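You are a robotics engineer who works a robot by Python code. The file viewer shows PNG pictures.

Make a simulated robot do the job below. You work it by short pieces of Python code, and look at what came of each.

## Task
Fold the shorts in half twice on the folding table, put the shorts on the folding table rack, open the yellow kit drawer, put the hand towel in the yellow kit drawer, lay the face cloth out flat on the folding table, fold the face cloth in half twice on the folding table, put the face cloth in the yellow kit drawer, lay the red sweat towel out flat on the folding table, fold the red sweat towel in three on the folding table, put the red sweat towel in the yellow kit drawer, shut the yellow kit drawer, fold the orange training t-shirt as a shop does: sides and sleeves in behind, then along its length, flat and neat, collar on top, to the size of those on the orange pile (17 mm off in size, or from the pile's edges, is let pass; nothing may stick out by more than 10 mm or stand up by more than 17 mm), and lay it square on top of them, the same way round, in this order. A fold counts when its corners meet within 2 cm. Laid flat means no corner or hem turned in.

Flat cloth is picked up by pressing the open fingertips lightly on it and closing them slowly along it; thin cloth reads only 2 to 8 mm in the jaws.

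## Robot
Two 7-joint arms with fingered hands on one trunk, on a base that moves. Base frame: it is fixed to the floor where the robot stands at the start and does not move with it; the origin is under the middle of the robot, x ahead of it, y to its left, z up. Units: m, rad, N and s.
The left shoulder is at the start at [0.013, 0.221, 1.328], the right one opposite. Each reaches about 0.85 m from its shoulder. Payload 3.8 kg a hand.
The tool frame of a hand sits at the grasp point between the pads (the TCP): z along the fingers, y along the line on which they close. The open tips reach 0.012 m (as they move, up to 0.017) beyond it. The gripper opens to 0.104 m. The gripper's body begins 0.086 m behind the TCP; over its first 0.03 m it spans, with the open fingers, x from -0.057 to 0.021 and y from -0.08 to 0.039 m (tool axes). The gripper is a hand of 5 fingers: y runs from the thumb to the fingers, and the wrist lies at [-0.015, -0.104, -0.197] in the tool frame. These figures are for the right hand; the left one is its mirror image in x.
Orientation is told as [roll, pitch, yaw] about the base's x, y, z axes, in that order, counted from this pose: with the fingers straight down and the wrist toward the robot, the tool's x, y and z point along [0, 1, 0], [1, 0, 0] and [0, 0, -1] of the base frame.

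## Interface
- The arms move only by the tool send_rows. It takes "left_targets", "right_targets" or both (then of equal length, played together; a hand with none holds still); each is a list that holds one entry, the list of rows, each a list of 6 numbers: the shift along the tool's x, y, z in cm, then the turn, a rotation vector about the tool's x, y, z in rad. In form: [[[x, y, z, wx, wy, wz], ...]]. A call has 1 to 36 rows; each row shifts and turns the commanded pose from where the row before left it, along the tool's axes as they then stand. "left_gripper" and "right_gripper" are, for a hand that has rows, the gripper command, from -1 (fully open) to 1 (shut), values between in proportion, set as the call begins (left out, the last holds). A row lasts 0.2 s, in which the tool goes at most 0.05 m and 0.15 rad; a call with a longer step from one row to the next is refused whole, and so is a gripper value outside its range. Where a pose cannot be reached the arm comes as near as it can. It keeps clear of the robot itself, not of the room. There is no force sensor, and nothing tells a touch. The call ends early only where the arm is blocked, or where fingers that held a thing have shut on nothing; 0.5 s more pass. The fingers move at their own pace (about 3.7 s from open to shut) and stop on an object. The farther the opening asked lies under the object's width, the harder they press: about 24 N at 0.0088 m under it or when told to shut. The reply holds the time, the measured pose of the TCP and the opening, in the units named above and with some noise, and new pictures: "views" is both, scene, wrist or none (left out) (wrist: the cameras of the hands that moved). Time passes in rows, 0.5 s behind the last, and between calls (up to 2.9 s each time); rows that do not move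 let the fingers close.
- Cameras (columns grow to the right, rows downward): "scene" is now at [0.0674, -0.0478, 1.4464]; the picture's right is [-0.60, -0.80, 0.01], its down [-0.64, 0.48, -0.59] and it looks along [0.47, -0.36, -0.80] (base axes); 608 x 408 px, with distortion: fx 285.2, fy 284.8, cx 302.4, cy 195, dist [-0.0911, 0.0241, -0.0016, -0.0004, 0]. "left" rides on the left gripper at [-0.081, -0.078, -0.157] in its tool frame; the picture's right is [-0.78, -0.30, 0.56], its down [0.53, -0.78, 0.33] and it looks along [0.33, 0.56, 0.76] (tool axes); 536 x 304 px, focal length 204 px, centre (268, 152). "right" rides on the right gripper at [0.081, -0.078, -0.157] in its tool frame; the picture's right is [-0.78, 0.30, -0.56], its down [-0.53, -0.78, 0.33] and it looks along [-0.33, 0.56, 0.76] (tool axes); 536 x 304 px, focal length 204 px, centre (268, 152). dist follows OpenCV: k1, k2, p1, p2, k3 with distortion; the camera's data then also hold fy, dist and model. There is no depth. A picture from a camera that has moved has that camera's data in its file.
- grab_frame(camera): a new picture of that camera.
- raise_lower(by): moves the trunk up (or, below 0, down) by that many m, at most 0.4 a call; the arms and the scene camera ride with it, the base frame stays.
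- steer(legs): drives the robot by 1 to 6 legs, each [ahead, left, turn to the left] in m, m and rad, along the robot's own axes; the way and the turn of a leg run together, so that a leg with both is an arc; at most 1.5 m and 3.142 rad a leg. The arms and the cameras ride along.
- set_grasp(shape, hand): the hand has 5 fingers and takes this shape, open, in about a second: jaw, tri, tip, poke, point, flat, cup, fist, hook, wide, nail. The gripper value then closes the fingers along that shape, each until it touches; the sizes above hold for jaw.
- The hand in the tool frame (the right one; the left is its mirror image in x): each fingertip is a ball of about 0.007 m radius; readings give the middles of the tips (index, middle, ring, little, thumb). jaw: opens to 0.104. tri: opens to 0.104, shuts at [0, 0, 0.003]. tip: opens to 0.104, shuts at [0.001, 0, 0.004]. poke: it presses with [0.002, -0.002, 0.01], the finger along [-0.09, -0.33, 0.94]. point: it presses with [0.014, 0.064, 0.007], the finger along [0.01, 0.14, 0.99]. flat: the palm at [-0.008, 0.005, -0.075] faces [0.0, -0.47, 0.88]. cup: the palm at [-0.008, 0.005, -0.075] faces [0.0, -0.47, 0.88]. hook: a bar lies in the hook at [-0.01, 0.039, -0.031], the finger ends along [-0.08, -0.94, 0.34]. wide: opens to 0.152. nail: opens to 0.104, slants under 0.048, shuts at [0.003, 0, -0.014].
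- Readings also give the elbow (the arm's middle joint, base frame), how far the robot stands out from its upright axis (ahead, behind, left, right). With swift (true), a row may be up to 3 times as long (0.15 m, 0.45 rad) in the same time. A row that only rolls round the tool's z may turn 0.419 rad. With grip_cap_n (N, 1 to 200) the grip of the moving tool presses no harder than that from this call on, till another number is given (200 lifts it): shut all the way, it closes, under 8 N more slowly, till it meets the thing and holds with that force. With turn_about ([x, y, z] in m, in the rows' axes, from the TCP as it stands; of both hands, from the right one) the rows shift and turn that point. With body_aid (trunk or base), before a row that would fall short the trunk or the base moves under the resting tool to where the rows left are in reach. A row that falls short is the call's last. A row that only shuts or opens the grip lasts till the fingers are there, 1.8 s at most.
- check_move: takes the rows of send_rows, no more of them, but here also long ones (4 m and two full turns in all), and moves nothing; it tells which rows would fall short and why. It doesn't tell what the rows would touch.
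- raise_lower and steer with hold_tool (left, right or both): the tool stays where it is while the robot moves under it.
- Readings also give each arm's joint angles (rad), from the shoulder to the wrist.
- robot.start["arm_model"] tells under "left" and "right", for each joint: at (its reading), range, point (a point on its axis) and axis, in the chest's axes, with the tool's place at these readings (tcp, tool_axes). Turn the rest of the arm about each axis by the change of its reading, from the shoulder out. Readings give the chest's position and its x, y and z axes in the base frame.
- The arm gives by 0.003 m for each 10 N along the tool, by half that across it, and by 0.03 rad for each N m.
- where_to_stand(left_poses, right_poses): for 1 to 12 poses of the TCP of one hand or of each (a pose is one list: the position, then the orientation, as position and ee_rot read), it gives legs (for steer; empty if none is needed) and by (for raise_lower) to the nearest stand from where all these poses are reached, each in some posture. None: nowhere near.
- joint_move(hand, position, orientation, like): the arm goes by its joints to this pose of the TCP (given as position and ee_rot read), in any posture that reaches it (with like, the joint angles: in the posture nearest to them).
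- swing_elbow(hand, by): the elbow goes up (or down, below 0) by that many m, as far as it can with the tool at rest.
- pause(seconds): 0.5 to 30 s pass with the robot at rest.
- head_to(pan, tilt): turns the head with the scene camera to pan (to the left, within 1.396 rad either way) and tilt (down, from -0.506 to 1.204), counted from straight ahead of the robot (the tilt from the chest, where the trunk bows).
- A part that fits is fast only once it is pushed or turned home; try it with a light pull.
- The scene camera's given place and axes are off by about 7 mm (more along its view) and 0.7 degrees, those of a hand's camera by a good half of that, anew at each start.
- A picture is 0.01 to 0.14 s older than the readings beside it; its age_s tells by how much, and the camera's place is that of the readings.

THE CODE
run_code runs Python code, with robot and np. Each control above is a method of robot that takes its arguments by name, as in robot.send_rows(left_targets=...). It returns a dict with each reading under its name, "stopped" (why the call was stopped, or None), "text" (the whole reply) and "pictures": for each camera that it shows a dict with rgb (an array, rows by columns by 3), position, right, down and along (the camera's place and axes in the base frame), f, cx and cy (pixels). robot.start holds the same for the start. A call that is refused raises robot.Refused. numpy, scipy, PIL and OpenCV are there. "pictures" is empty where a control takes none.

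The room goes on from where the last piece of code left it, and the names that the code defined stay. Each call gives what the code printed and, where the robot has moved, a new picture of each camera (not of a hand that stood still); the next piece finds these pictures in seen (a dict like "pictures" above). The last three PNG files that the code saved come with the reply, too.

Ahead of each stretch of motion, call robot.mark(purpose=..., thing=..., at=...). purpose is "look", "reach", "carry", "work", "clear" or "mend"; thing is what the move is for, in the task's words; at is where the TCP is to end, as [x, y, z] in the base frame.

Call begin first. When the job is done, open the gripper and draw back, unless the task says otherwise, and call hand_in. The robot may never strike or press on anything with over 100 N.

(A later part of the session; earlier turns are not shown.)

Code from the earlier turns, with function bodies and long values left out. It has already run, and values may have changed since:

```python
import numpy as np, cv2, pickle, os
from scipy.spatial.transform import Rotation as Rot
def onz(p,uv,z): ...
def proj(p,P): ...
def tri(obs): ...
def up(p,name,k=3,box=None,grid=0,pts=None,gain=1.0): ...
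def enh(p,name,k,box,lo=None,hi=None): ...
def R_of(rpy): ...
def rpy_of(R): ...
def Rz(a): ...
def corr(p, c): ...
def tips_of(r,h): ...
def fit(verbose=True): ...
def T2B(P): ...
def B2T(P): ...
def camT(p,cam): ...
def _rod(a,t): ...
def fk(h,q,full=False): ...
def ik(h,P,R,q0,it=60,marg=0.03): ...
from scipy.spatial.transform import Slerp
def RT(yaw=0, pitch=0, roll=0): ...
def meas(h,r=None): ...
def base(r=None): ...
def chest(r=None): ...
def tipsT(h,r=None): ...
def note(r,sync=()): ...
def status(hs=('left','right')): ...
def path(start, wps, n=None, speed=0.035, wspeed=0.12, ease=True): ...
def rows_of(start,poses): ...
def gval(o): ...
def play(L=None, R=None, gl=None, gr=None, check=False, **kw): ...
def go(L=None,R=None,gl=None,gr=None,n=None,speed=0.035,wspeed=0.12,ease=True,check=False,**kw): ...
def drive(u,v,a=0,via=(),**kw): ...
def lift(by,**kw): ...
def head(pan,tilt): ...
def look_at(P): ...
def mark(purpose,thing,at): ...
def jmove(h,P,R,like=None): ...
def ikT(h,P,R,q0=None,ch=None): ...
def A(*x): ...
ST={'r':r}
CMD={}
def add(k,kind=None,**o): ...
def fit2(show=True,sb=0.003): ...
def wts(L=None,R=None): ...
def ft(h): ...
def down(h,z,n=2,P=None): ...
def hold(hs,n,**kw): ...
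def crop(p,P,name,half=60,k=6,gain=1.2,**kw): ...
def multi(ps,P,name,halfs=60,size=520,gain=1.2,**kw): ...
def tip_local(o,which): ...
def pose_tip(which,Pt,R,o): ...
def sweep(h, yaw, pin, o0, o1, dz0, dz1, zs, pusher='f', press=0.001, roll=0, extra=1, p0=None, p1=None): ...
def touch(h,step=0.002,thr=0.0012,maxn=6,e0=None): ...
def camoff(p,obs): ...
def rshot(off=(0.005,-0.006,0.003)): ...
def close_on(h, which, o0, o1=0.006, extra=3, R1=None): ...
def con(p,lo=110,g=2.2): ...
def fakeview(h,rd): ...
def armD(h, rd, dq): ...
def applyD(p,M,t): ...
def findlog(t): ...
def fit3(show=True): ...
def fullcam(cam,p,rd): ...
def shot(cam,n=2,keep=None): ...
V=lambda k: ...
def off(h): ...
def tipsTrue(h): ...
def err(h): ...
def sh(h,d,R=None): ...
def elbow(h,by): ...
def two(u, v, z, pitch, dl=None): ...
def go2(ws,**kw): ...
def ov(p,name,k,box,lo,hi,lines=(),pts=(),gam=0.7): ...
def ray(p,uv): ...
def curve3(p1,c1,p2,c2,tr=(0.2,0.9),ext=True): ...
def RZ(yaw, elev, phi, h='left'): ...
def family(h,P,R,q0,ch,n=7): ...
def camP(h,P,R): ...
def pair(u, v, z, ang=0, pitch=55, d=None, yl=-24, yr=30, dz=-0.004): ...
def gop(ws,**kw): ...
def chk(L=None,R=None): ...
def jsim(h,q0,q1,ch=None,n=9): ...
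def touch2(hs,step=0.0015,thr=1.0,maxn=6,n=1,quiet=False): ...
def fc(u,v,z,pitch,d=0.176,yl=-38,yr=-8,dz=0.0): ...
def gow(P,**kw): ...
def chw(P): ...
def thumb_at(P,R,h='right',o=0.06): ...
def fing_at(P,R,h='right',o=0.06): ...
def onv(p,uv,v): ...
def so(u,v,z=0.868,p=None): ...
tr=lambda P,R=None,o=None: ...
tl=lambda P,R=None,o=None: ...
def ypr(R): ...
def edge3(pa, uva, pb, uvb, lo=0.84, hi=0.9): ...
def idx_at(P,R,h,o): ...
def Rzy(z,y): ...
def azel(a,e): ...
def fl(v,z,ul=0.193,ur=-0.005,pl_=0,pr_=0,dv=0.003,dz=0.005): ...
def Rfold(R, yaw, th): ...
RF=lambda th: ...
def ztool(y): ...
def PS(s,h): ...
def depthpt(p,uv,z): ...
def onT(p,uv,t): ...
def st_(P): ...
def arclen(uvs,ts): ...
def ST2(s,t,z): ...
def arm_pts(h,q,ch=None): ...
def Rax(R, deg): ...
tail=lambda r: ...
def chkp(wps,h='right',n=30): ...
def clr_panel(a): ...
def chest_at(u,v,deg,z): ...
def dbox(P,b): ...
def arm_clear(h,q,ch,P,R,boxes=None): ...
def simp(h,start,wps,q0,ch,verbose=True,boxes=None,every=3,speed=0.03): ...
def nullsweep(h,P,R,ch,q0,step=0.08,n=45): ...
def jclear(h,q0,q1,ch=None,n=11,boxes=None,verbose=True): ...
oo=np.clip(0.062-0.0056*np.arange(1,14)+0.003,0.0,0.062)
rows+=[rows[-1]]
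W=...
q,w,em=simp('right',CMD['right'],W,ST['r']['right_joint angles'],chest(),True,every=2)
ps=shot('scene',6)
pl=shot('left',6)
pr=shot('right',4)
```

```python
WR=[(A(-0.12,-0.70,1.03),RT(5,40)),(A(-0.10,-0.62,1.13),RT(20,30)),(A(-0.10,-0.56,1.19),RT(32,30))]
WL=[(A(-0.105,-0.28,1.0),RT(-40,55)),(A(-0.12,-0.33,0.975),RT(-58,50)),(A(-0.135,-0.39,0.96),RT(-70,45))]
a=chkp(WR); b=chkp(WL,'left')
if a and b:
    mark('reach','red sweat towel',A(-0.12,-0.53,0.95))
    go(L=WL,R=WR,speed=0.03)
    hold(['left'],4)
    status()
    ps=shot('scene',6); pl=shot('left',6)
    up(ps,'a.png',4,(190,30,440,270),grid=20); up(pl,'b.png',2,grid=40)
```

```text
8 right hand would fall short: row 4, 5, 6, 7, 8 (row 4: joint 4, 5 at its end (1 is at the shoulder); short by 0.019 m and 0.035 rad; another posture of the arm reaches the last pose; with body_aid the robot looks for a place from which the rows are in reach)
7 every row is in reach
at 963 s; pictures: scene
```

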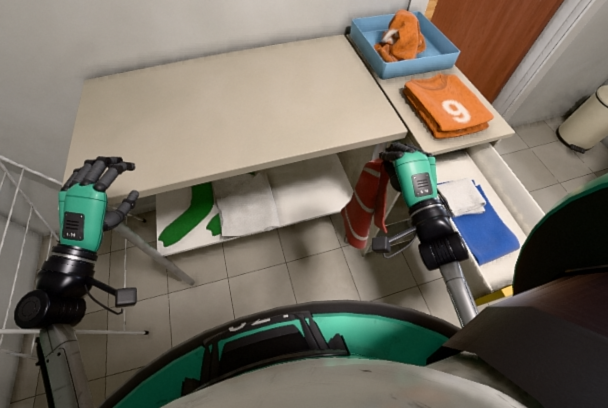

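```python
pl_=dict(V('red1S')); pl_['position']=pl_['position']+A(0,0,0.9502-0.5904)
Pn=meas('right')[0]
up(ps,'a.png',8,(325,135,415,260),grid=10,gain=1.5)
for nm,a,b in (('bottom',(243,340),(360,247)),('D',(212,291),(341,211))):
    P,e=tri([(pl_,a),(ps,b)]); print(nm,P-Pn,np.linalg.norm(P-Pn),e)
for z in (0.68,0.70,0.72,0.74): print(z,onz(ps,(386,231),z)-Pn)
```

```text
bottom [-0.0733  0.0539 -0.2851] 0.2992357140406953 [array([ 7.6, -2.3]), array([-6.3,  0.1])]
D [ 0.0778  0.0448 -0.3485] 0.3598671007769263 [array([ 5.5, -1.4]), array([-4.4,  0.1])]
0.68 [-0.0585 -0.048  -0.2702]
0.7 [-0.0652 -0.0394 -0.2502]
0.72 [-0.0719 -0.0307 -0.2302]
0.74 [-0.0786 -0.0221 -0.2102]
at 963 s; pictures: a.png
```

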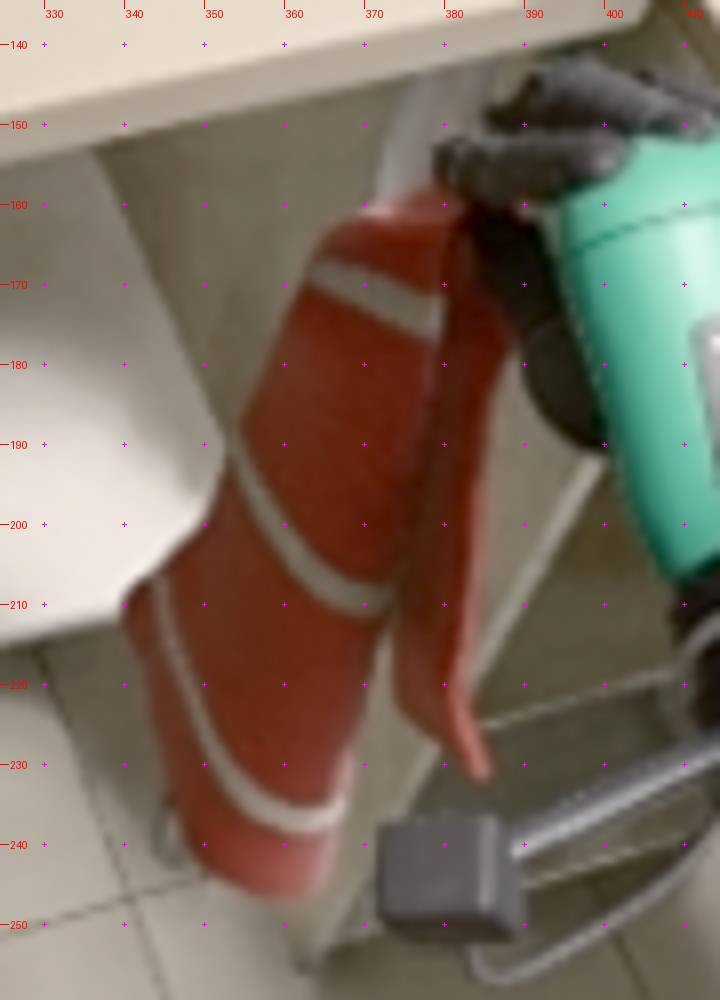

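```python
def HS(h,az,el=0,tilt=0):
    # handshake pose: fingers along azimuth/elevation, index side up
    a,e=np.radians([az,el]); z=A(np.cos(e)*np.cos(a),np.cos(e)*np.sin(a),np.sin(e)); upv=A(0,0,1)-z*z[2]; upv/=np.linalg.norm(upv)
    x=upv if h=='right' else -upv
    R=np.c_[x,np.cross(z,x),z]
    return Rot.from_rotvec(np.radians(tilt)*z).as_matrix()@R
WR=[(A(-0.10,-0.74,1.08),RT(-12,48)),(A(-0.06,-0.72,1.24),RT(-35,42)),(A(0.0,-0.70,1.345),RT(-52,40)),(A(0.09,-0.68,1.36),RT(-60,40))]
chkp(WR)
q,w,em=simp('right',CMD['right'],WR,ST['r']['right_joint angles'],chest(),True,every=3); print(w,em)
WL=[(A(-0.10,-0.33,1.04),Slerp([0,1],Rot.from_matrix([CMD['left'][1],HS('left',-45,0)]))(0.5).as_matrix()),(A(-0.07,-0.50,1.10),HS('left',-45,0))]
chkp(WL,'left')
q,w,em=simp('left',CMD['left'],WL,ST['r']['left_joint angles'],chest(),True,every=3); print(w,em)
```

```text
13 right hand would fall short: row 4, 5, 6, 7, 8, 9, 10 (row 4: joint 4 at its end (1 is at the shoulder); short by 0.01 m and 0.017 rad; another posture of the arm reaches the last pose; with body_aid the robot looks for a place from which the rows are in reach)
2 [-0.112 -0.743  1.033] [-0.63  0.11  0.14  2.36  2.69  0.23 -2.52] elb [-0.66 -0.71  1.06] (0.236, (1, 'panel')) 0.0
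5 [-0.091 -0.737  1.116] [-0.36  0.17  0.02  2.48  2.67  0.75 -2.58] elb [-0.59 -0.72  1.02] (0.225, (0, 'panel')) 0.0158
8 [-0.072 -0.726  1.2  ] [ 0.08 -0.09 -0.14  2.48  2.42  1.23 -2.83] elb [-0.46 -0.64  1.02] (0.264, (0, 'panel')) 0.0108
11 [-0.043 -0.714  1.284] [ 0.5  -0.23 -0.22  2.28  2.13  1.51 -2.9 ] elb [-0.35 -0.6   1.07] (0.335, (0, 'panel')) 0.0
14 [ 0.005 -0.699  1.347] [ 0.86 -0.3  -0.19  1.87  1.91  1.62 -2.78] elb [-0.28 -0.58  1.14] (0.341, (0, 'table')) 0.0
17 [ 0.09 -0.68  1.36] [ 1.13 -0.32 -0.13  1.32  1.84  1.61 -2.48] elb [-0.25 -0.58  1.21] (0.371, (0, 'table')) 0.0
(0.209, (4, 'cabtop'), 0) 0.0214
12 every row is in reach
2 [-0.1   -0.276  1.022] [-0.48 -0.15  0.23  2.13  1.74 -0.6  -1.36] elb [-0.62 -0.27  1.04] (0.206, (4, 'table')) 0.0
5 [-0.1   -0.315  1.035] [-0.53 -0.2   0.1   2.17  1.66 -0.46 -1.06] elb [-0.63 -0.28  1.04] (0.208, (4, 'table')) 0.0
8 [-0.097 -0.367  1.053] [-0.56 -0.27 -0.07  2.2   1.46 -0.3  -0.69] elb [-0.63 -0.31  1.05] (0.212, (4, 'table')) 0.0001
11 [-0.083 -0.441  1.079] [-0.53 -0.37 -0.3   2.15  0.72 -0.13  0.17] elb [-0.62 -0.34  1.06] (0.218, (4, 'table')) 0.0001
13 [-0.07 -0.5   1.1 ] [-0.44 -0.37 -0.48  2.06 -0.95 -0.2   1.99] elb [-0.6  -0.35  1.05] (0.224, (4, 'table')) 0.0001
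(0.205, (4, 'table'), 0) 0.0002
at 963 s; pictures: scene
```

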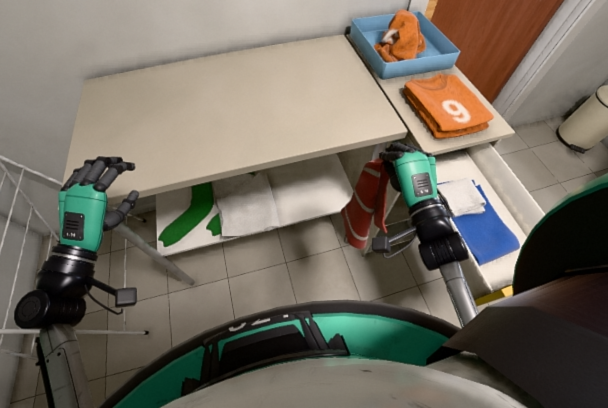

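```python
WR=[(A(-0.095,-0.77,1.04),RT(2,42)),(A(-0.045,-0.77,1.16),RT(0,34)),(A(-0.005,-0.74,1.29),RT(-25,34)),(A(0.04,-0.70,1.35),RT(-48,38)),(A(0.10,-0.68,1.36),RT(-60,40))]
a=chkp(WR)
q,w,em=simp('right',CMD['right'],WR,ST['r']['right_joint angles'],chest(),True,every=3); print(w,em)
WL=[(A(-0.10,-0.31,1.04),Slerp([0,1],Rot.from_matrix([CMD['left'][1],HS('left',-42,0)]))(0.5).as_matrix()),(A(-0.075,-0.48,1.10),HS('left',-42,0))]
b=chkp(WL,'left')
if a and b:
    mark('reach','red sweat towel',A(0.04,-0.65,1.11))
    go(L=WL,R=WR,speed=0.03)
    look_at(A(0.08,-0.62,1.12))
    status()
    ps=shot('scene',6); pl=shot('left',6)
    up(ps,'a.png',3,(170,50,450,370),grid=20); up(pl,'b.png',2,grid=40)
```

```text
14 right hand would fall short: row 5, 6, 7, 8, 9, 10, 11, 12, 13, 14 (row 5: joint 1, 5 at its end (1 is at the shoulder); short by 0.039 m and 0.052 rad; another posture of the arm reaches the last pose; with body_aid the robot looks for a place from which the rows are in reach)
2 [-0.1   -0.769  1.029] [-0.7   0.69  0.25  2.31  2.83  0.32 -2.13] elb [-0.63 -0.86  1.12] (0.218, (1, 'panel')) 0.0
5 [-0.064 -0.77   1.111] [-1.12  1.36  0.72  2.38  2.83  0.64 -1.49] elb [-0.54 -0.96  1.27] (0.291, (4, 'cabtop')) 0.0199
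8 [-0.034 -0.767  1.195] [-1.12  1.47  0.81  2.4   2.83  0.85 -1.39] elb [-0.51 -0.97  1.28] (0.346, (4, 'cabtop')) 0.081
11 [-0.009 -0.744  1.28 ] [-1.12  1.66  1.    2.44  2.83  1.32 -1.35] elb [-0.45 -0.96  1.31] (0.412, (1, 'panel')) 0.1436
14 [ 0.026 -0.71   1.341] [-1.12  1.75  1.05  2.44  2.83  1.5  -1.43] elb [-0.43 -0.96  1.32] (0.426, (0, 'panel')) 0.2059
17 [ 0.1  -0.68  1.36] [-1.12  2.12  1.16  2.28  2.83  1.98 -1.59] elb [-0.34 -0.91  1.37] (0.455, (3, 'table')) 0.2694
(0.197, (4, 'cabtop'), 0) 0.2694
12 every row is in reach
at 963 s; pictures: scene
```

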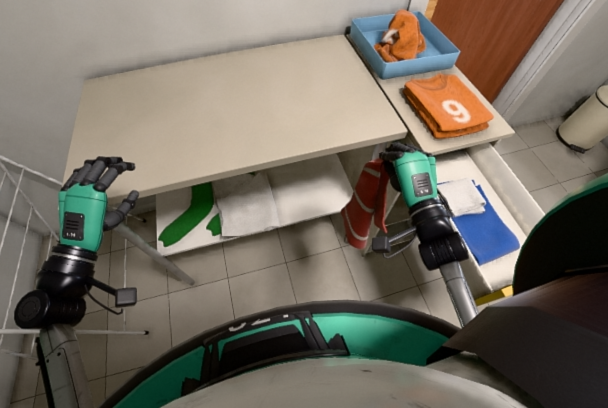

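```python
qn=np.array(ST['r']['right_joint angles'])
Pt,Rt_=A(0.09,-0.68,1.36),RT(-58,40)
qs=nullsweep('right',Pt,Rt_,chest(),[1.1,-0.1,-0.3,1.4,-1.1,-1.6,0.6],step=0.15,n=8)
for q in qs[::2]: print(np.round(q,2),np.round(arm_pts('right',q)[3],2))
qt,e=ikT('right',Pt,Rt_,[1.1,0.1,-0.6,1.4,-0.9,-1.7,0.6]); print(np.round(qt,2),e)
jclear('right',qn,qt)
```

```text
[ 1.35  0.18 -0.75  1.36 -0.52 -1.98  0.95] [-0.22 -0.71  1.25]
[ 1.29  0.11 -0.65  1.36 -0.65 -1.93  0.88] [-0.22 -0.69  1.24]
[ 1.22  0.   -0.5   1.36 -0.84 -1.85  0.78] [-0.23 -0.66  1.22]
[ 1.16 -0.12 -0.34  1.36 -1.02 -1.76  0.71] [-0.23 -0.63  1.21]
[ 1.13 -0.26 -0.19  1.36 -1.2  -1.64  0.65] [-0.24 -0.59  1.2 ]
[ 1.11 -0.37 -0.06  1.36 -1.34 -1.54  0.62] [-0.25 -0.57  1.2 ]
[ 1.2  -0.03 -0.46  1.36 -0.88 -1.83  0.76] 7.212157423723365e-05
0.0 [-0.135 -0.744  0.95 ] zdir [ 0.83 -0.06 -0.56] elb [-0.67 -0.67  1.06] (0.187, (3, 'panel')) 0.163
0.1 [-0.081 -0.67   0.994] zdir [ 0.89  0.16 -0.42] elb [-0.62 -0.67  1.03] (0.182, (4, 'table')) 0.157
0.2 [-0.045 -0.589  1.025] zdir [ 0.84  0.39 -0.38] elb [-0.57 -0.67  1.02] (0.173, (4, 'table')) 0.171
0.3 [-0.023 -0.519  1.037] zdir [ 0.7   0.55 -0.46] elb [-0.51 -0.66  1.01] (0.172, (4, 'table')) 0.178
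0.4 [-0.005 -0.473  1.033] zdir [ 0.53  0.57 -0.63] elb [-0.46 -0.66  1.01] (0.176, (4, 'table')) 0.173
0.5 [ 0.019 -0.46   1.027] zdir [ 0.38  0.44 -0.81] elb [-0.41 -0.66  1.03] (0.185, (4, 'table')) 0.167
0.6 [ 0.051 -0.479  1.035] zdir [ 0.28  0.2  -0.94] elb [-0.36 -0.66  1.05] (0.209, (4, 'table')) 0.175
0.7 [ 0.086 -0.523  1.07 ] zdir [ 0.21 -0.05 -0.98] elb [-0.31 -0.66  1.08] (0.252, (4, 'table')) 0.21
0.8 [ 0.113 -0.579  1.14 ] zdir [ 0.19 -0.25 -0.95] elb [-0.28 -0.66  1.12] (0.309, (1, 'table')) 0.28
0.9 [ 0.118 -0.635  1.24 ] zdir [ 0.24 -0.4  -0.89] elb [-0.25 -0.65  1.17] (0.34, (0, 'table')) 0.38
1.0 [ 0.09 -0.68  1.36] zdir [ 0.34 -0.55 -0.77] elb [-0.23 -0.65  1.22] (0.369, (0, 'table')) 0.5
at 963 s; pictures: none, as the robot has not moved
```

```python
Pm,Rm_=A(-0.085,-0.73,1.07),RT(-8,40)
qm,e=ikT('right',Pm,Rm_,[-0.3,0.05,0.0,2.35,0.0,-0.45,0.1]); print(np.round(qm,2),e)
jclear('right',qn,qm,n=6)
mark('carry','red sweat towel',A(0.09,-0.68,1.36))
jmove('right',Pm,Rm_,qm); status(['right'])
WR=[(A(-0.045,-0.725,1.19),RT(-24,40)),(A(0.005,-0.705,1.32),RT(-44,40)),(A(0.09,-0.68,1.36),RT(-58,42))]
a=chkp(WR); b=chkp(WL,'left')
if a and b:
    go(L=WL,R=WR,speed=0.03)
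    look_at(A(0.08,-0.62,1.12))
    status()
    ps=shot('scene',6); pl=shot('left',6)
    up(ps,'a.png',3,(170,50,450,370),grid=20); up(pl,'b.png',2,grid=40)
```

```text
[-0.38  0.07  0.15  2.46  0.01 -0.73  0.11] 7.13311314617948e-07
0.0 [-0.135 -0.744  0.95 ] zdir [ 0.83 -0.06 -0.56] elb [-0.67 -0.67  1.06] (0.187, (3, 'panel')) 0.163
0.2 [-0.114 -0.695  1.   ] zdir [ 0.86  0.11 -0.5 ] elb [-0.65 -0.67  1.05] (0.216, (4, 'table')) 0.181
0.4 [-0.106 -0.657  1.021] zdir [ 0.8   0.22 -0.55] elb [-0.64 -0.68  1.04] (0.223, (4, 'table')) 0.193
0.6 [-0.1   -0.648  1.026] zdir [ 0.71  0.21 -0.67] elb [-0.62 -0.69  1.03] (0.228, (4, 'table')) 0.194
0.8 [-0.092 -0.675  1.035] zdir [ 0.64  0.09 -0.76] elb [-0.61 -0.69  1.03] (0.236, (1, 'panel')) 0.197
1.0 [-0.085 -0.73   1.07 ] zdir [ 0.64 -0.09 -0.77] elb [-0.59 -0.7   1.02] (0.239, (1, 'panel')) 0.227
Traceback (most recent call last):
  File "code374", line 5, in <module>
    jmove('right',Pm,Rm_,qm); status(['right'])
    ~~~~~^^^^^^^^^^^^^^^^^^^
Refused: it found no way there; nothing moved
at 963 s; pictures: scene
```

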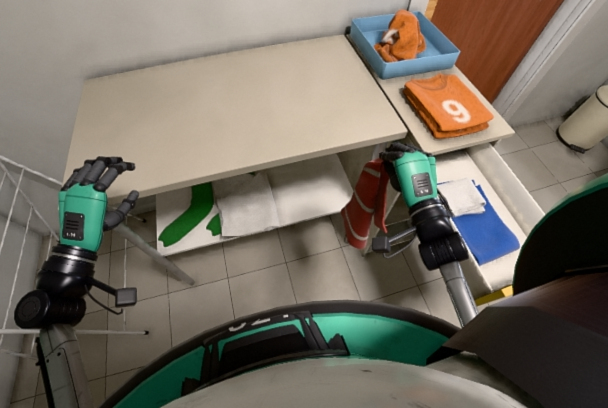

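```python
done=False
for Pm,Rm_,lk in ((A(-0.055,-0.75,1.06),RT(-8,40),[-0.25,0.2,0.1,2.3,0.0,-0.6,0.2]),(A(-0.07,-0.76,1.0),RT(-5,38),[-0.3,0.3,0.1,2.2,0.0,-0.4,0.2]),(A(-0.03,-0.72,1.10),RT(-10,40),[-0.1,0.3,0.0,2.3,-0.2,-0.7,0.4])):
    qm,e=ikT('right',Pm,Rm_,lk); print(np.round(qm,2),e)
    try:
        jmove('right',Pm,Rm_,qm); done=True; break
    except robot.Refused as ex: print('refused',ex)
if done:
    status(['right'])
    WR=[(A(-0.03,-0.73,1.2),RT(-25,40)),(A(0.01,-0.705,1.32),RT(-44,40)),(A(0.09,-0.68,1.36),RT(-58,42))]
    a=chkp(WR); b=chkp(WL,'left')
    if a and b:
        go(L=WL,R=WR,speed=0.03)
        look_at(A(0.08,-0.62,1.12))
        status()
        ps=shot('scene',6); pl=shot('left',6)
        up(ps,'a.png',3,(170,50,450,370),grid=20); up(pl,'b.png',2,grid=40)
```

```text
[-0.3   0.2   0.16  2.34  0.03 -0.71  0.22] 1.6577844195262924e-05
refused it found no way there; nothing moved
[-0.42  0.3   0.17  2.24  0.09 -0.52  0.26] 0.0001570415756675436
t 966.5 base [-0.5224 -0.4543 -0.0015] chest [-0.5454 -0.4513  1.3036] trunk [-0.374, 0.083] out [0.47, 0.37, 0.35, 0.37]
  right [-0.0703 -0.7601  0.9991] err [0. 0. 0.] mm [0. 0. 0.] open 0.0 q [-0.426, 0.297, 0.175, 2.236, 0.093, -0.515, 0.262] elb [-0.6002 -0.7619  1.0399]
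11 every row is in reach
12 every row is in reach
t 973.0 base [-0.5224 -0.4543 -0.0015] chest [-0.5451 -0.4512  1.3034] trunk [-0.374, 0.083] out [0.63, 0.37, 0.35, 0.33]
  left [-0.0754 -0.4799  1.0996] err [-0.4055  0.083  -0.4   ] mm [ 0.001 -0.001  0.004] open 0.0396 q [-0.122, 0.159, -0.742, 2.098, 1.951, 0.742, -0.475] elb [-0.5235 -0.204   1.011 ]
  right [ 0.0907 -0.6797  1.3596] err [ 0.7051  0.3013 -0.4   ] mm [-0.004  0.002 -0.003] open 0.0 q [1.19, -0.023, -0.473, 1.368, -0.908, -1.817, 0.768] elb [-0.2275 -0.6536  1.2131]
at 976 s; pictures: scene, right, left, a.png, b.png
```

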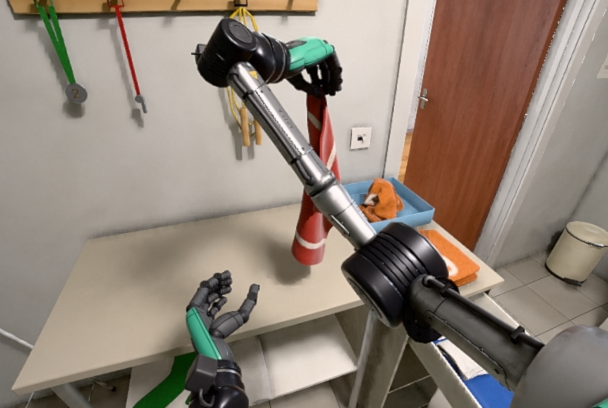

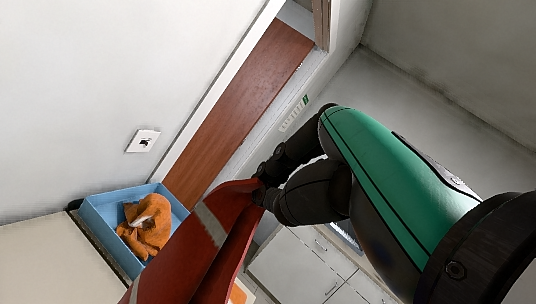

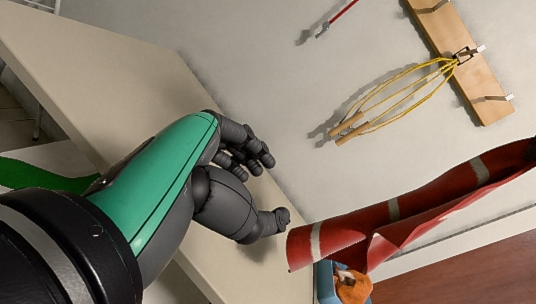

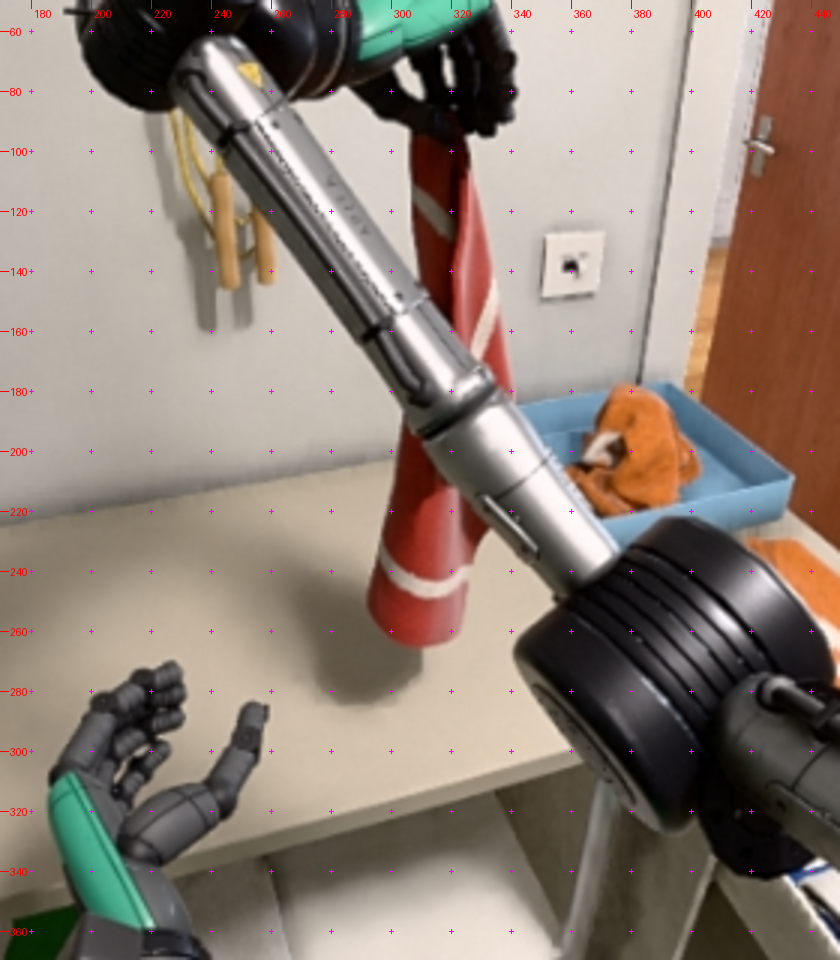

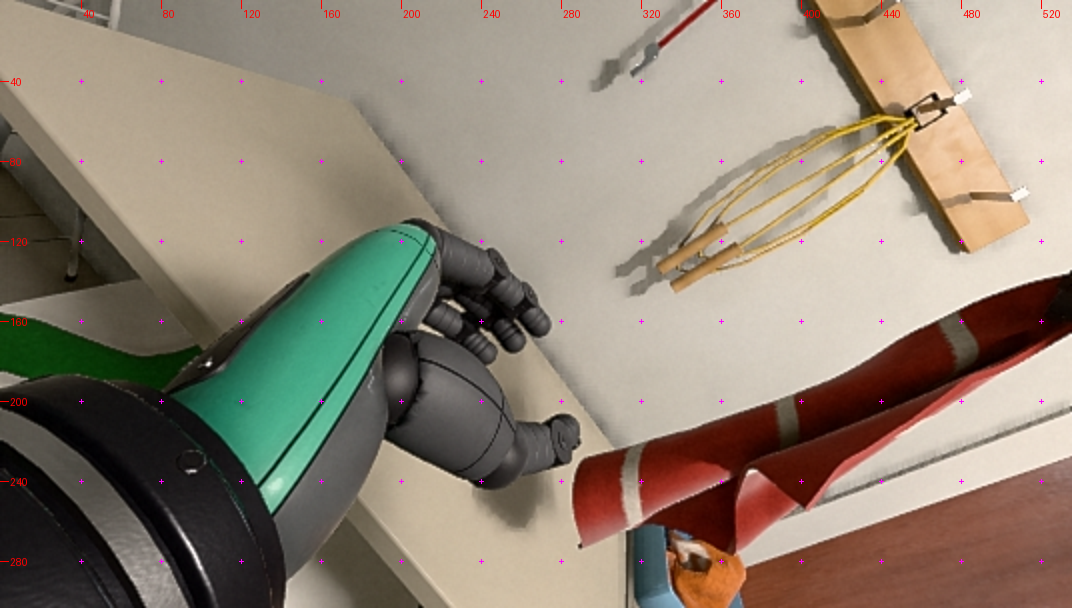

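```python
pA=pl
up(pl,'b.png',7,(340,190,480,290),grid=10,gain=1.3)
Pn=meas('right')[0]
c=pl['position']; d=onz(pl,(403,254),1.1)-c; d/=np.linalg.norm(d); print(c,d)
for t in np.arange(0.25,0.45,0.025):
    P=c+t*d; print(round(t,3),np.round(P,3),np.round(P-Pn,3),round(np.linalg.norm(P-Pn),3),np.round(proj(ps,P)))
print('bottom',tri([(pl,(287,252)),(ps,(308,265))]))
```

```text
[-0.2468 -0.4362  1.1781] [ 0.7291 -0.6806 -0.0716]
0.25 [-0.065 -0.606  1.16 ] [-0.155  0.073 -0.199] 0.263 [308. 236.]
0.275 [-0.046 -0.623  1.158] [-0.137  0.056 -0.201] 0.25 [314. 229.]
0.3 [-0.028 -0.64   1.157] [-0.119  0.039 -0.203] 0.238 [319. 222.]
0.325 [-0.01  -0.657  1.155] [-0.101  0.022 -0.205] 0.229 [324. 216.]
0.35 [ 0.008 -0.674  1.153] [-0.082  0.005 -0.207] 0.222 [329. 210.]
0.375 [ 0.027 -0.691  1.151] [-0.064 -0.012 -0.208] 0.218 [333. 205.]
0.4 [ 0.045 -0.708  1.149] [-0.046 -0.029 -0.21 ] 0.217 [337. 200.]
0.425 [ 0.063 -0.725  1.148] [-0.028 -0.046 -0.212] 0.219 [340. 195.]
bottom (array([ 0.058 , -0.6438,  0.9762]), [array([-0.4,  5. ]), array([-2.6, -2.2])])
at 976 s; pictures: b.png
```

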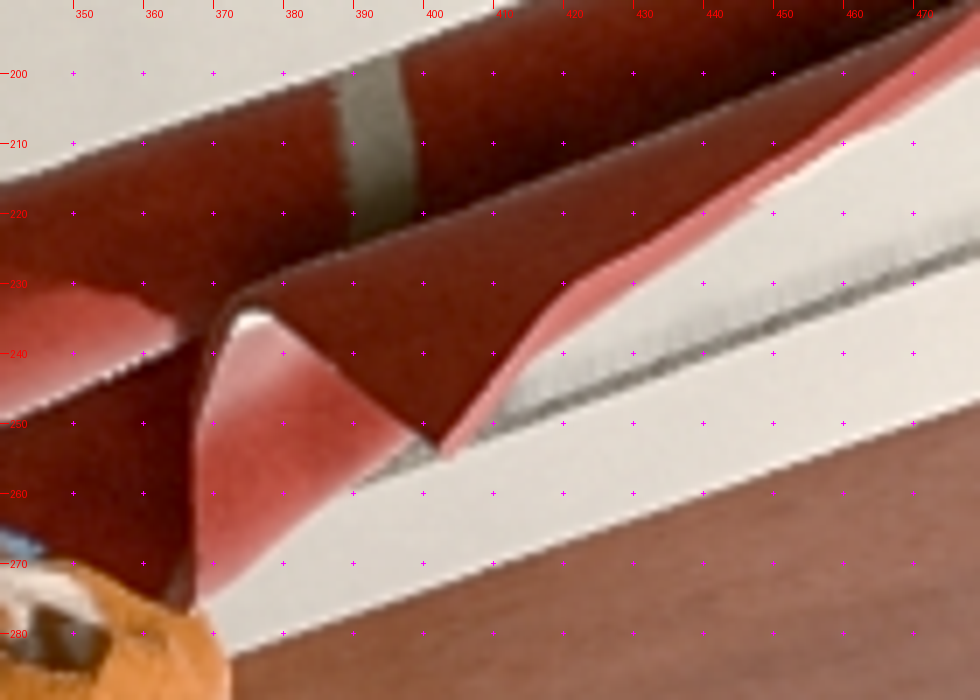

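```python
PA=meas('right')
WR=[(A(0.10,-0.565,1.36),RT(-56,42))]
WL=[(A(-0.075,-0.485,1.09),HS('left',-36,30))]
a=chkp(WR); b=chkp(WL,'left')
if a and b:
    mark('reach','red sweat towel',A(0.01,-0.55,1.155))
    go(L=WL,R=WR,speed=0.018,wspeed=0.08)
    hold(['left'],4)
    status()
    ps=shot('scene',6); pl=shot('left',6)
    up(ps,'a.png',4,(170,90,390,330),grid=20); up(pl,'b.png',4,(200,100,460,304),grid=20,gain=1.2)
```

```text
3 every row is in reach
4 every row is in reach
t 982.6 base [-0.5224 -0.4543 -0.0015] chest [-0.5451 -0.4511  1.3036] trunk [-0.374, 0.083] out [0.64, 0.37, 0.35, 0.33]
  left [-0.0757 -0.4852  1.0892] err [-0.7135 -0.242  -0.8   ] mm [0.008 0.003 0.002] open 0.0396 q [0.105, 0.159, -0.956, 1.634, 1.26, 1.1, 0.571] elb [-0.4621 -0.2082  1.013 ]
  right [ 0.1007 -0.5649  1.3596] err [ 0.723   0.0656 -0.4   ] mm [-0.003 -0.    -0.002] open 0.0 q [1.482, -0.086, -0.908, 1.049, -0.489, -1.99, 1.1] elb [-0.2177 -0.626   1.29  ]
at 985 s; pictures: scene, right, left, a.png, b.png
```

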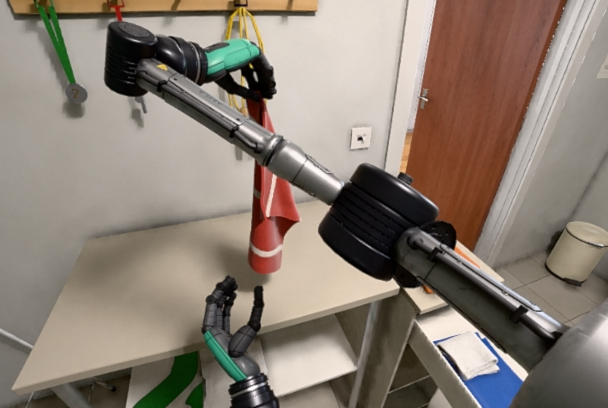

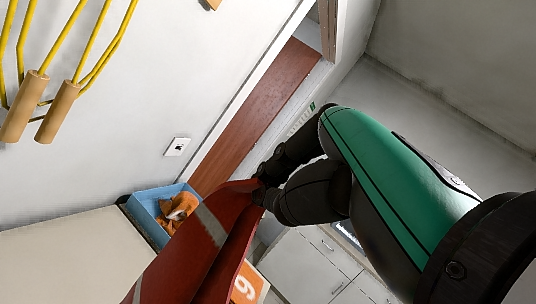

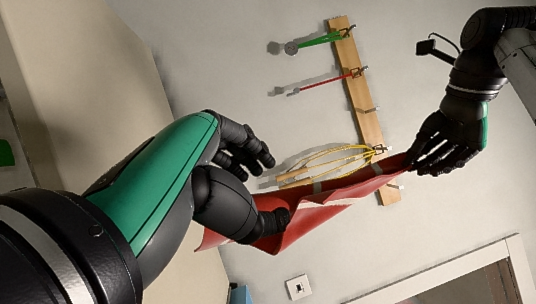

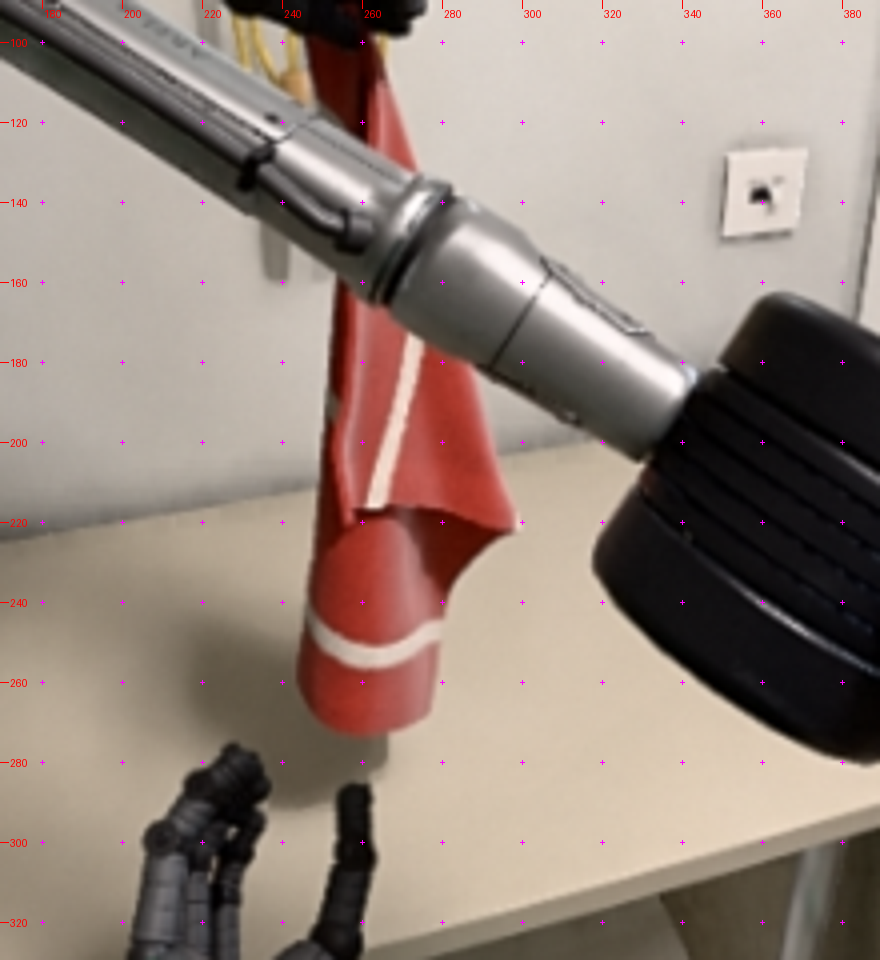

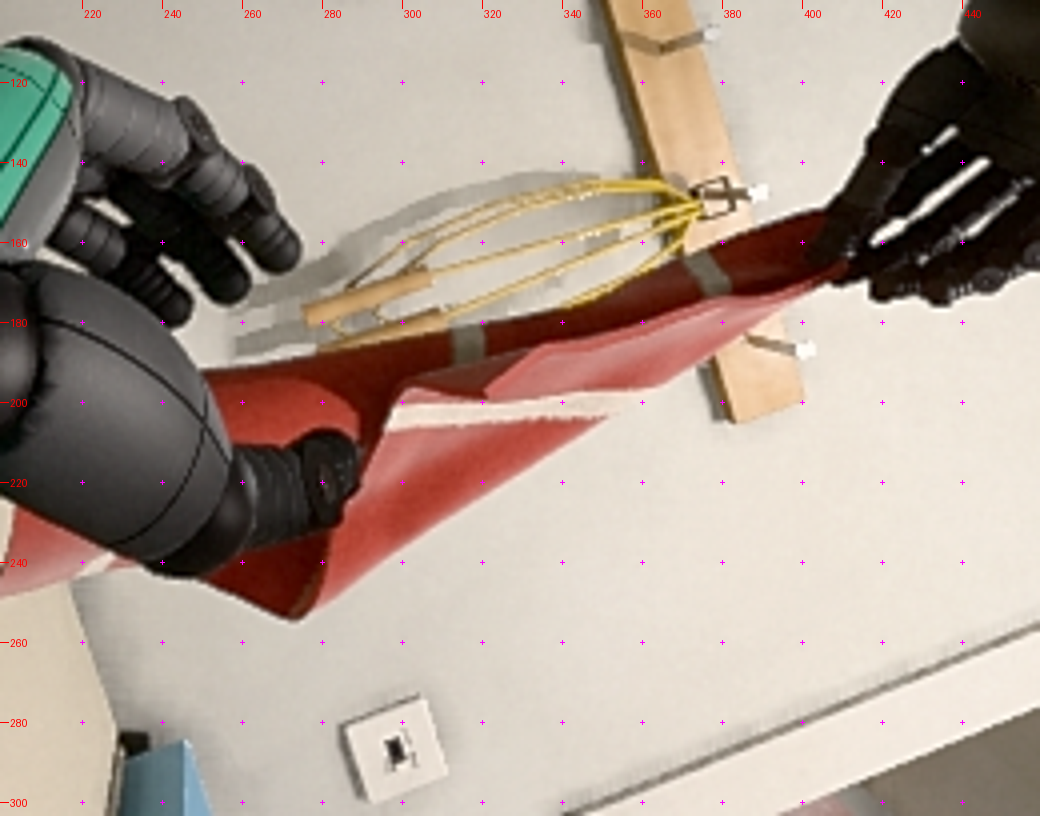

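```python
PB=meas('right')
def moved(p,PA,PB,yaw_only=True):
    Rr=PB[1]@PA[1].T; q=dict(p); q['position']=PB[0]+Rr@(p['position']-PA[0])
    for k in ('right','down','along'): q[k]=Rr@p[k]
    return q
pA2=moved(pA,PA,PB)
up(ps,'a.png',14,(240,175,305,235),grid=5); up(pl,'b.png',12,(285,165,365,220),grid=5,gain=1.2)
B_,e=tri([(pl,(321,199)),(pA2,(403,254)),(ps,(257,221.5))]); print(B_,e)
K_,e=tri([(pl,(332,186.5)),(pA2,(420,232.5))]); print(K_,e,proj(ps,K_))
E_,e=tri([(pl,(300,196.5)),(pA2,(376,234))]); print(E_,e,proj(ps,E_))
print(np.linalg.norm(B_-PB[0]))
```

```text
[ 0.0017 -0.5392  1.1554] [array([ 2.2, -2.2]), array([-2.9, -5.6]), array([4.2, 2.4])]
[ 0.0172 -0.5377  1.1812] [array([3.5, 1. ]), array([-4.9, -1.3])] [257.6779 207.8284]
[ 0.0497 -0.5433  1.1341] [array([0.5, 0.2]), array([-0.5, -0.2])] [259.4811 218.6153]
0.22835004935163478
at 985 s; pictures: a.png, b.png
```

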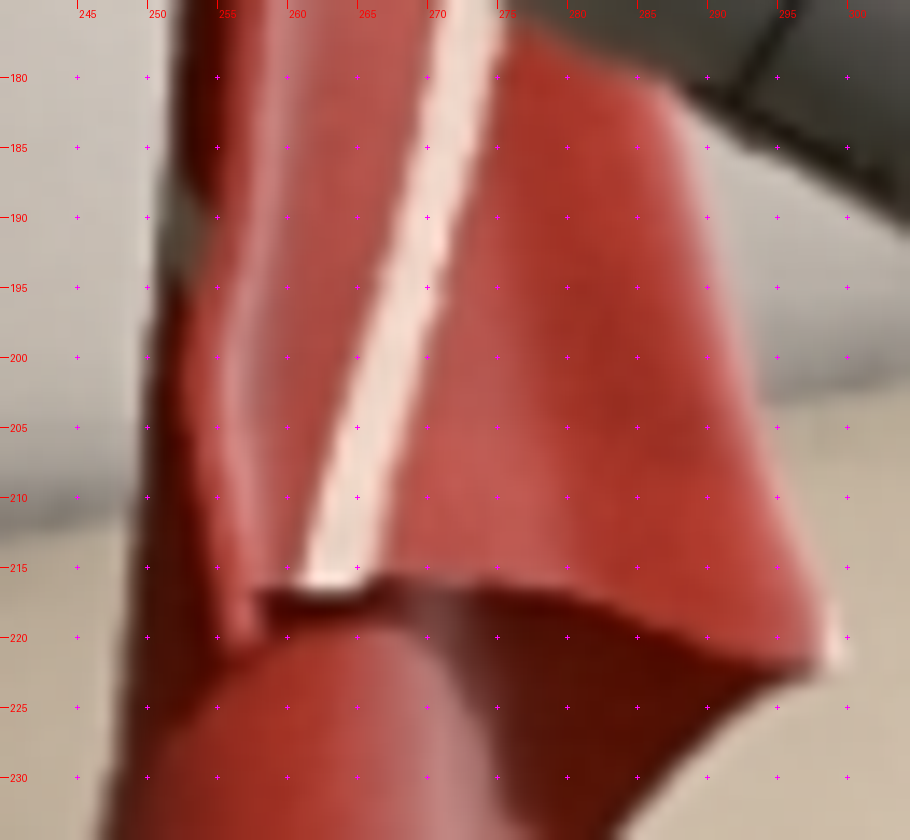

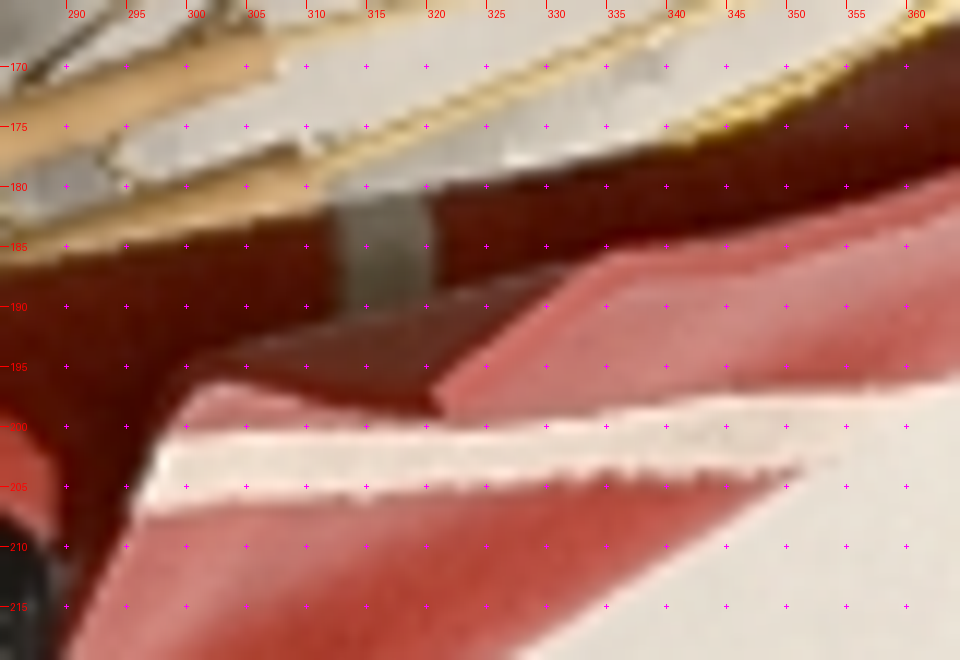

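```python
RB=HS('left',-22,22); bis=A(0.95,0,0.31); TB=A(0.020,-0.541,1.162)
WL=[(TB-0.07*bis+A(0,0.012,-0.005),HS('left',-27,25)),(TB-0.04*bis,RB)]
if chkp(WL,'left'):
    mark('reach','red sweat towel',TB)
    go(L=WL,speed=0.02)
    status(['left'])
    ps=shot('scene',6); pl=shot('left',6)
    up(ps,'a.png',10,(215,185,305,275),grid=10); up(pl,'b.png',7,(230,130,380,250),grid=10,gain=1.2)
```

```text
3 every row is in reach
t 990.6 base [-0.5224 -0.4543 -0.0015] chest [-0.5452 -0.451   1.3042] trunk [-0.374, 0.083] out [0.64, 0.37, 0.35, 0.33]
  left [-0.0186 -0.5414  1.149 ] err [-0.6217 -0.444  -0.6   ] mm [ 0.009  0.003 -0.003] open 0.0396 q [0.342, -0.131, -0.991, 1.45, 1.501, 1.281, 0.147] elb [-0.3987 -0.2934  1.0369]
at 991 s; pictures: scene, left, a.png, b.png
```

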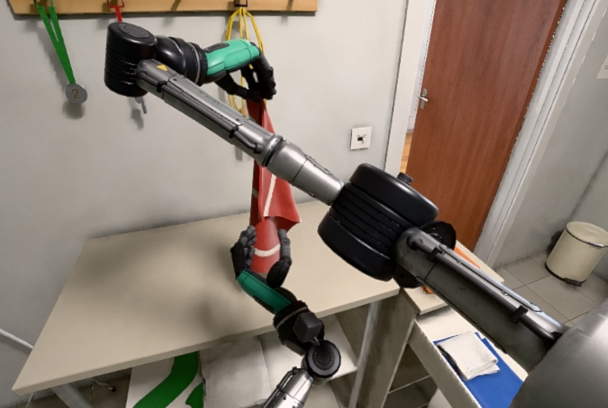

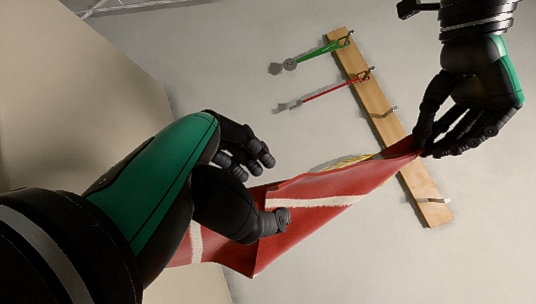

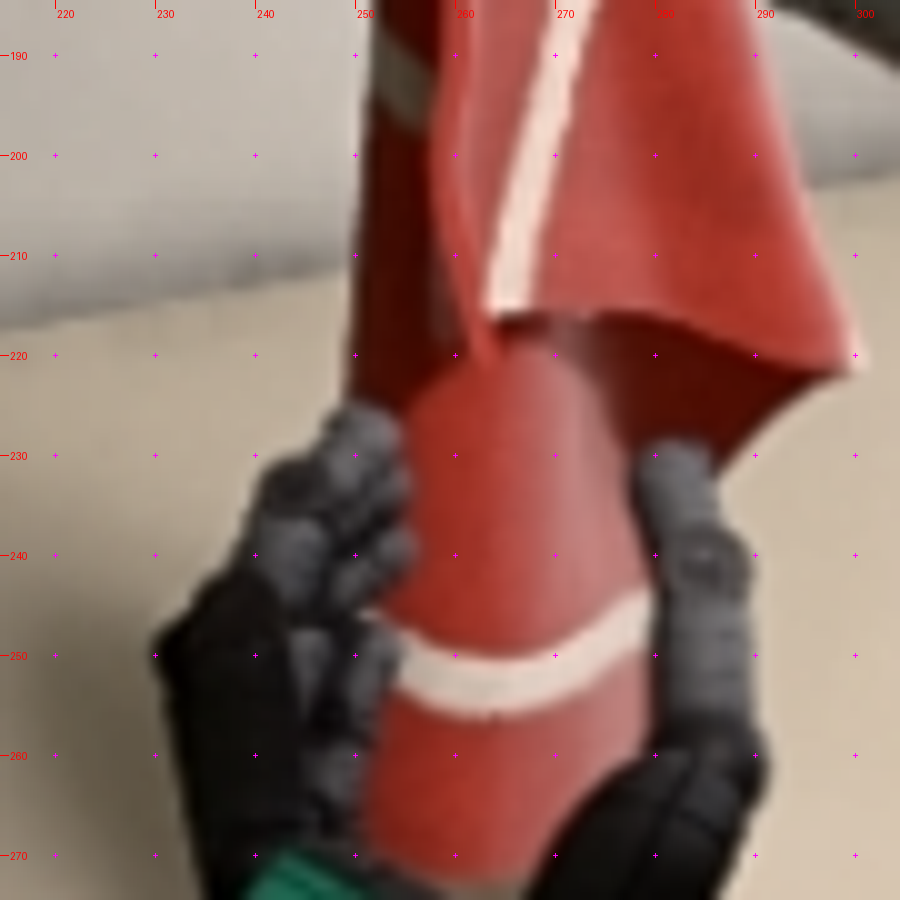

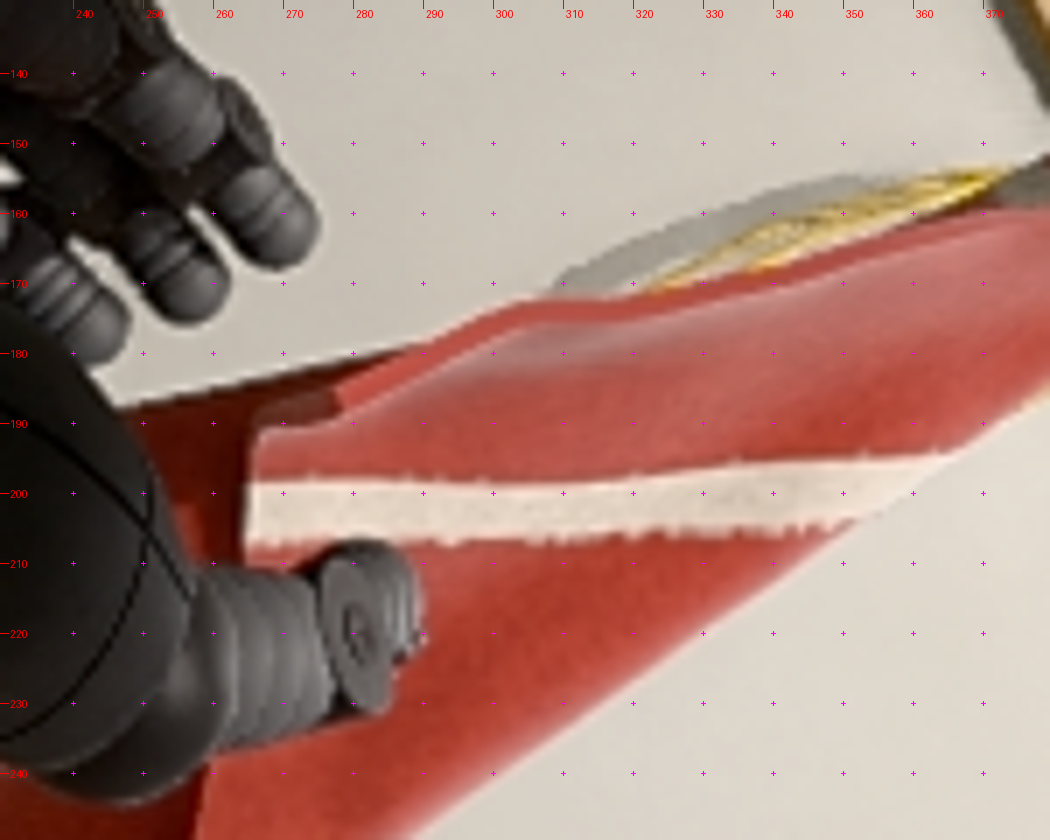

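```python
B_,e=tri([(pl,(278,187)),(ps,(263,221))]); print(B_,e)
B2,e=tri([(pl,(278,187)),(ps,(263,221)),(pA2,(403,254))]); print(B2,e)
K_,e=tri([(pl,(304,174.5)),(pA2,(420,232.5)),(ps,(260,207))]); print(K_,e)
Bm=(B_+B2)/2 if np.linalg.norm(B_-B2)<0.015 else B2
TB=Bm+0.019*bis+A(0,0,0.003); print(TB)
go(L=[(TB,RB)],n=5)
hold(['left'],8,gl=1.0)
status(['left'])
ps=shot('scene',6); pl=shot('left',6)
up(ps,'a.png',10,(215,185,305,275),grid=10); up(pl,'b.png',7,(230,130,380,250),grid=10,gain=1.2)
```

```text
[ 0.0151 -0.5451  1.1524] [array([-0.1, -0.1]), array([ 0.1, -0. ])]
[ 0.0049 -0.5459  1.1551] [array([ 2.1, -0.4]), array([1.5, 1.8]), array([-1.2, -3.1])]
[ 0.0168 -0.5423  1.1842] [array([-0.2, -0.8]), array([-0.3,  0.8]), array([ 0.1, -0.5])]
[ 0.028  -0.5455  1.1626]
t 996.5 base [-0.5224 -0.4543 -0.0015] chest [-0.5451 -0.4512  1.3041] trunk [-0.374, 0.083] out [0.64, 0.37, 0.35, 0.33]
  left [ 0.0279 -0.5455  1.1615] err [-0.1811  0.0296 -1.0941] mm [ 0.006  0.002 -0.002] open 0.0 q [0.552, -0.126, -1.052, 1.311, 1.684, 1.332, 0.187] elb [-0.3467 -0.2933  1.064 ]
at 997 s; pictures: scene, left, a.png, b.png
```

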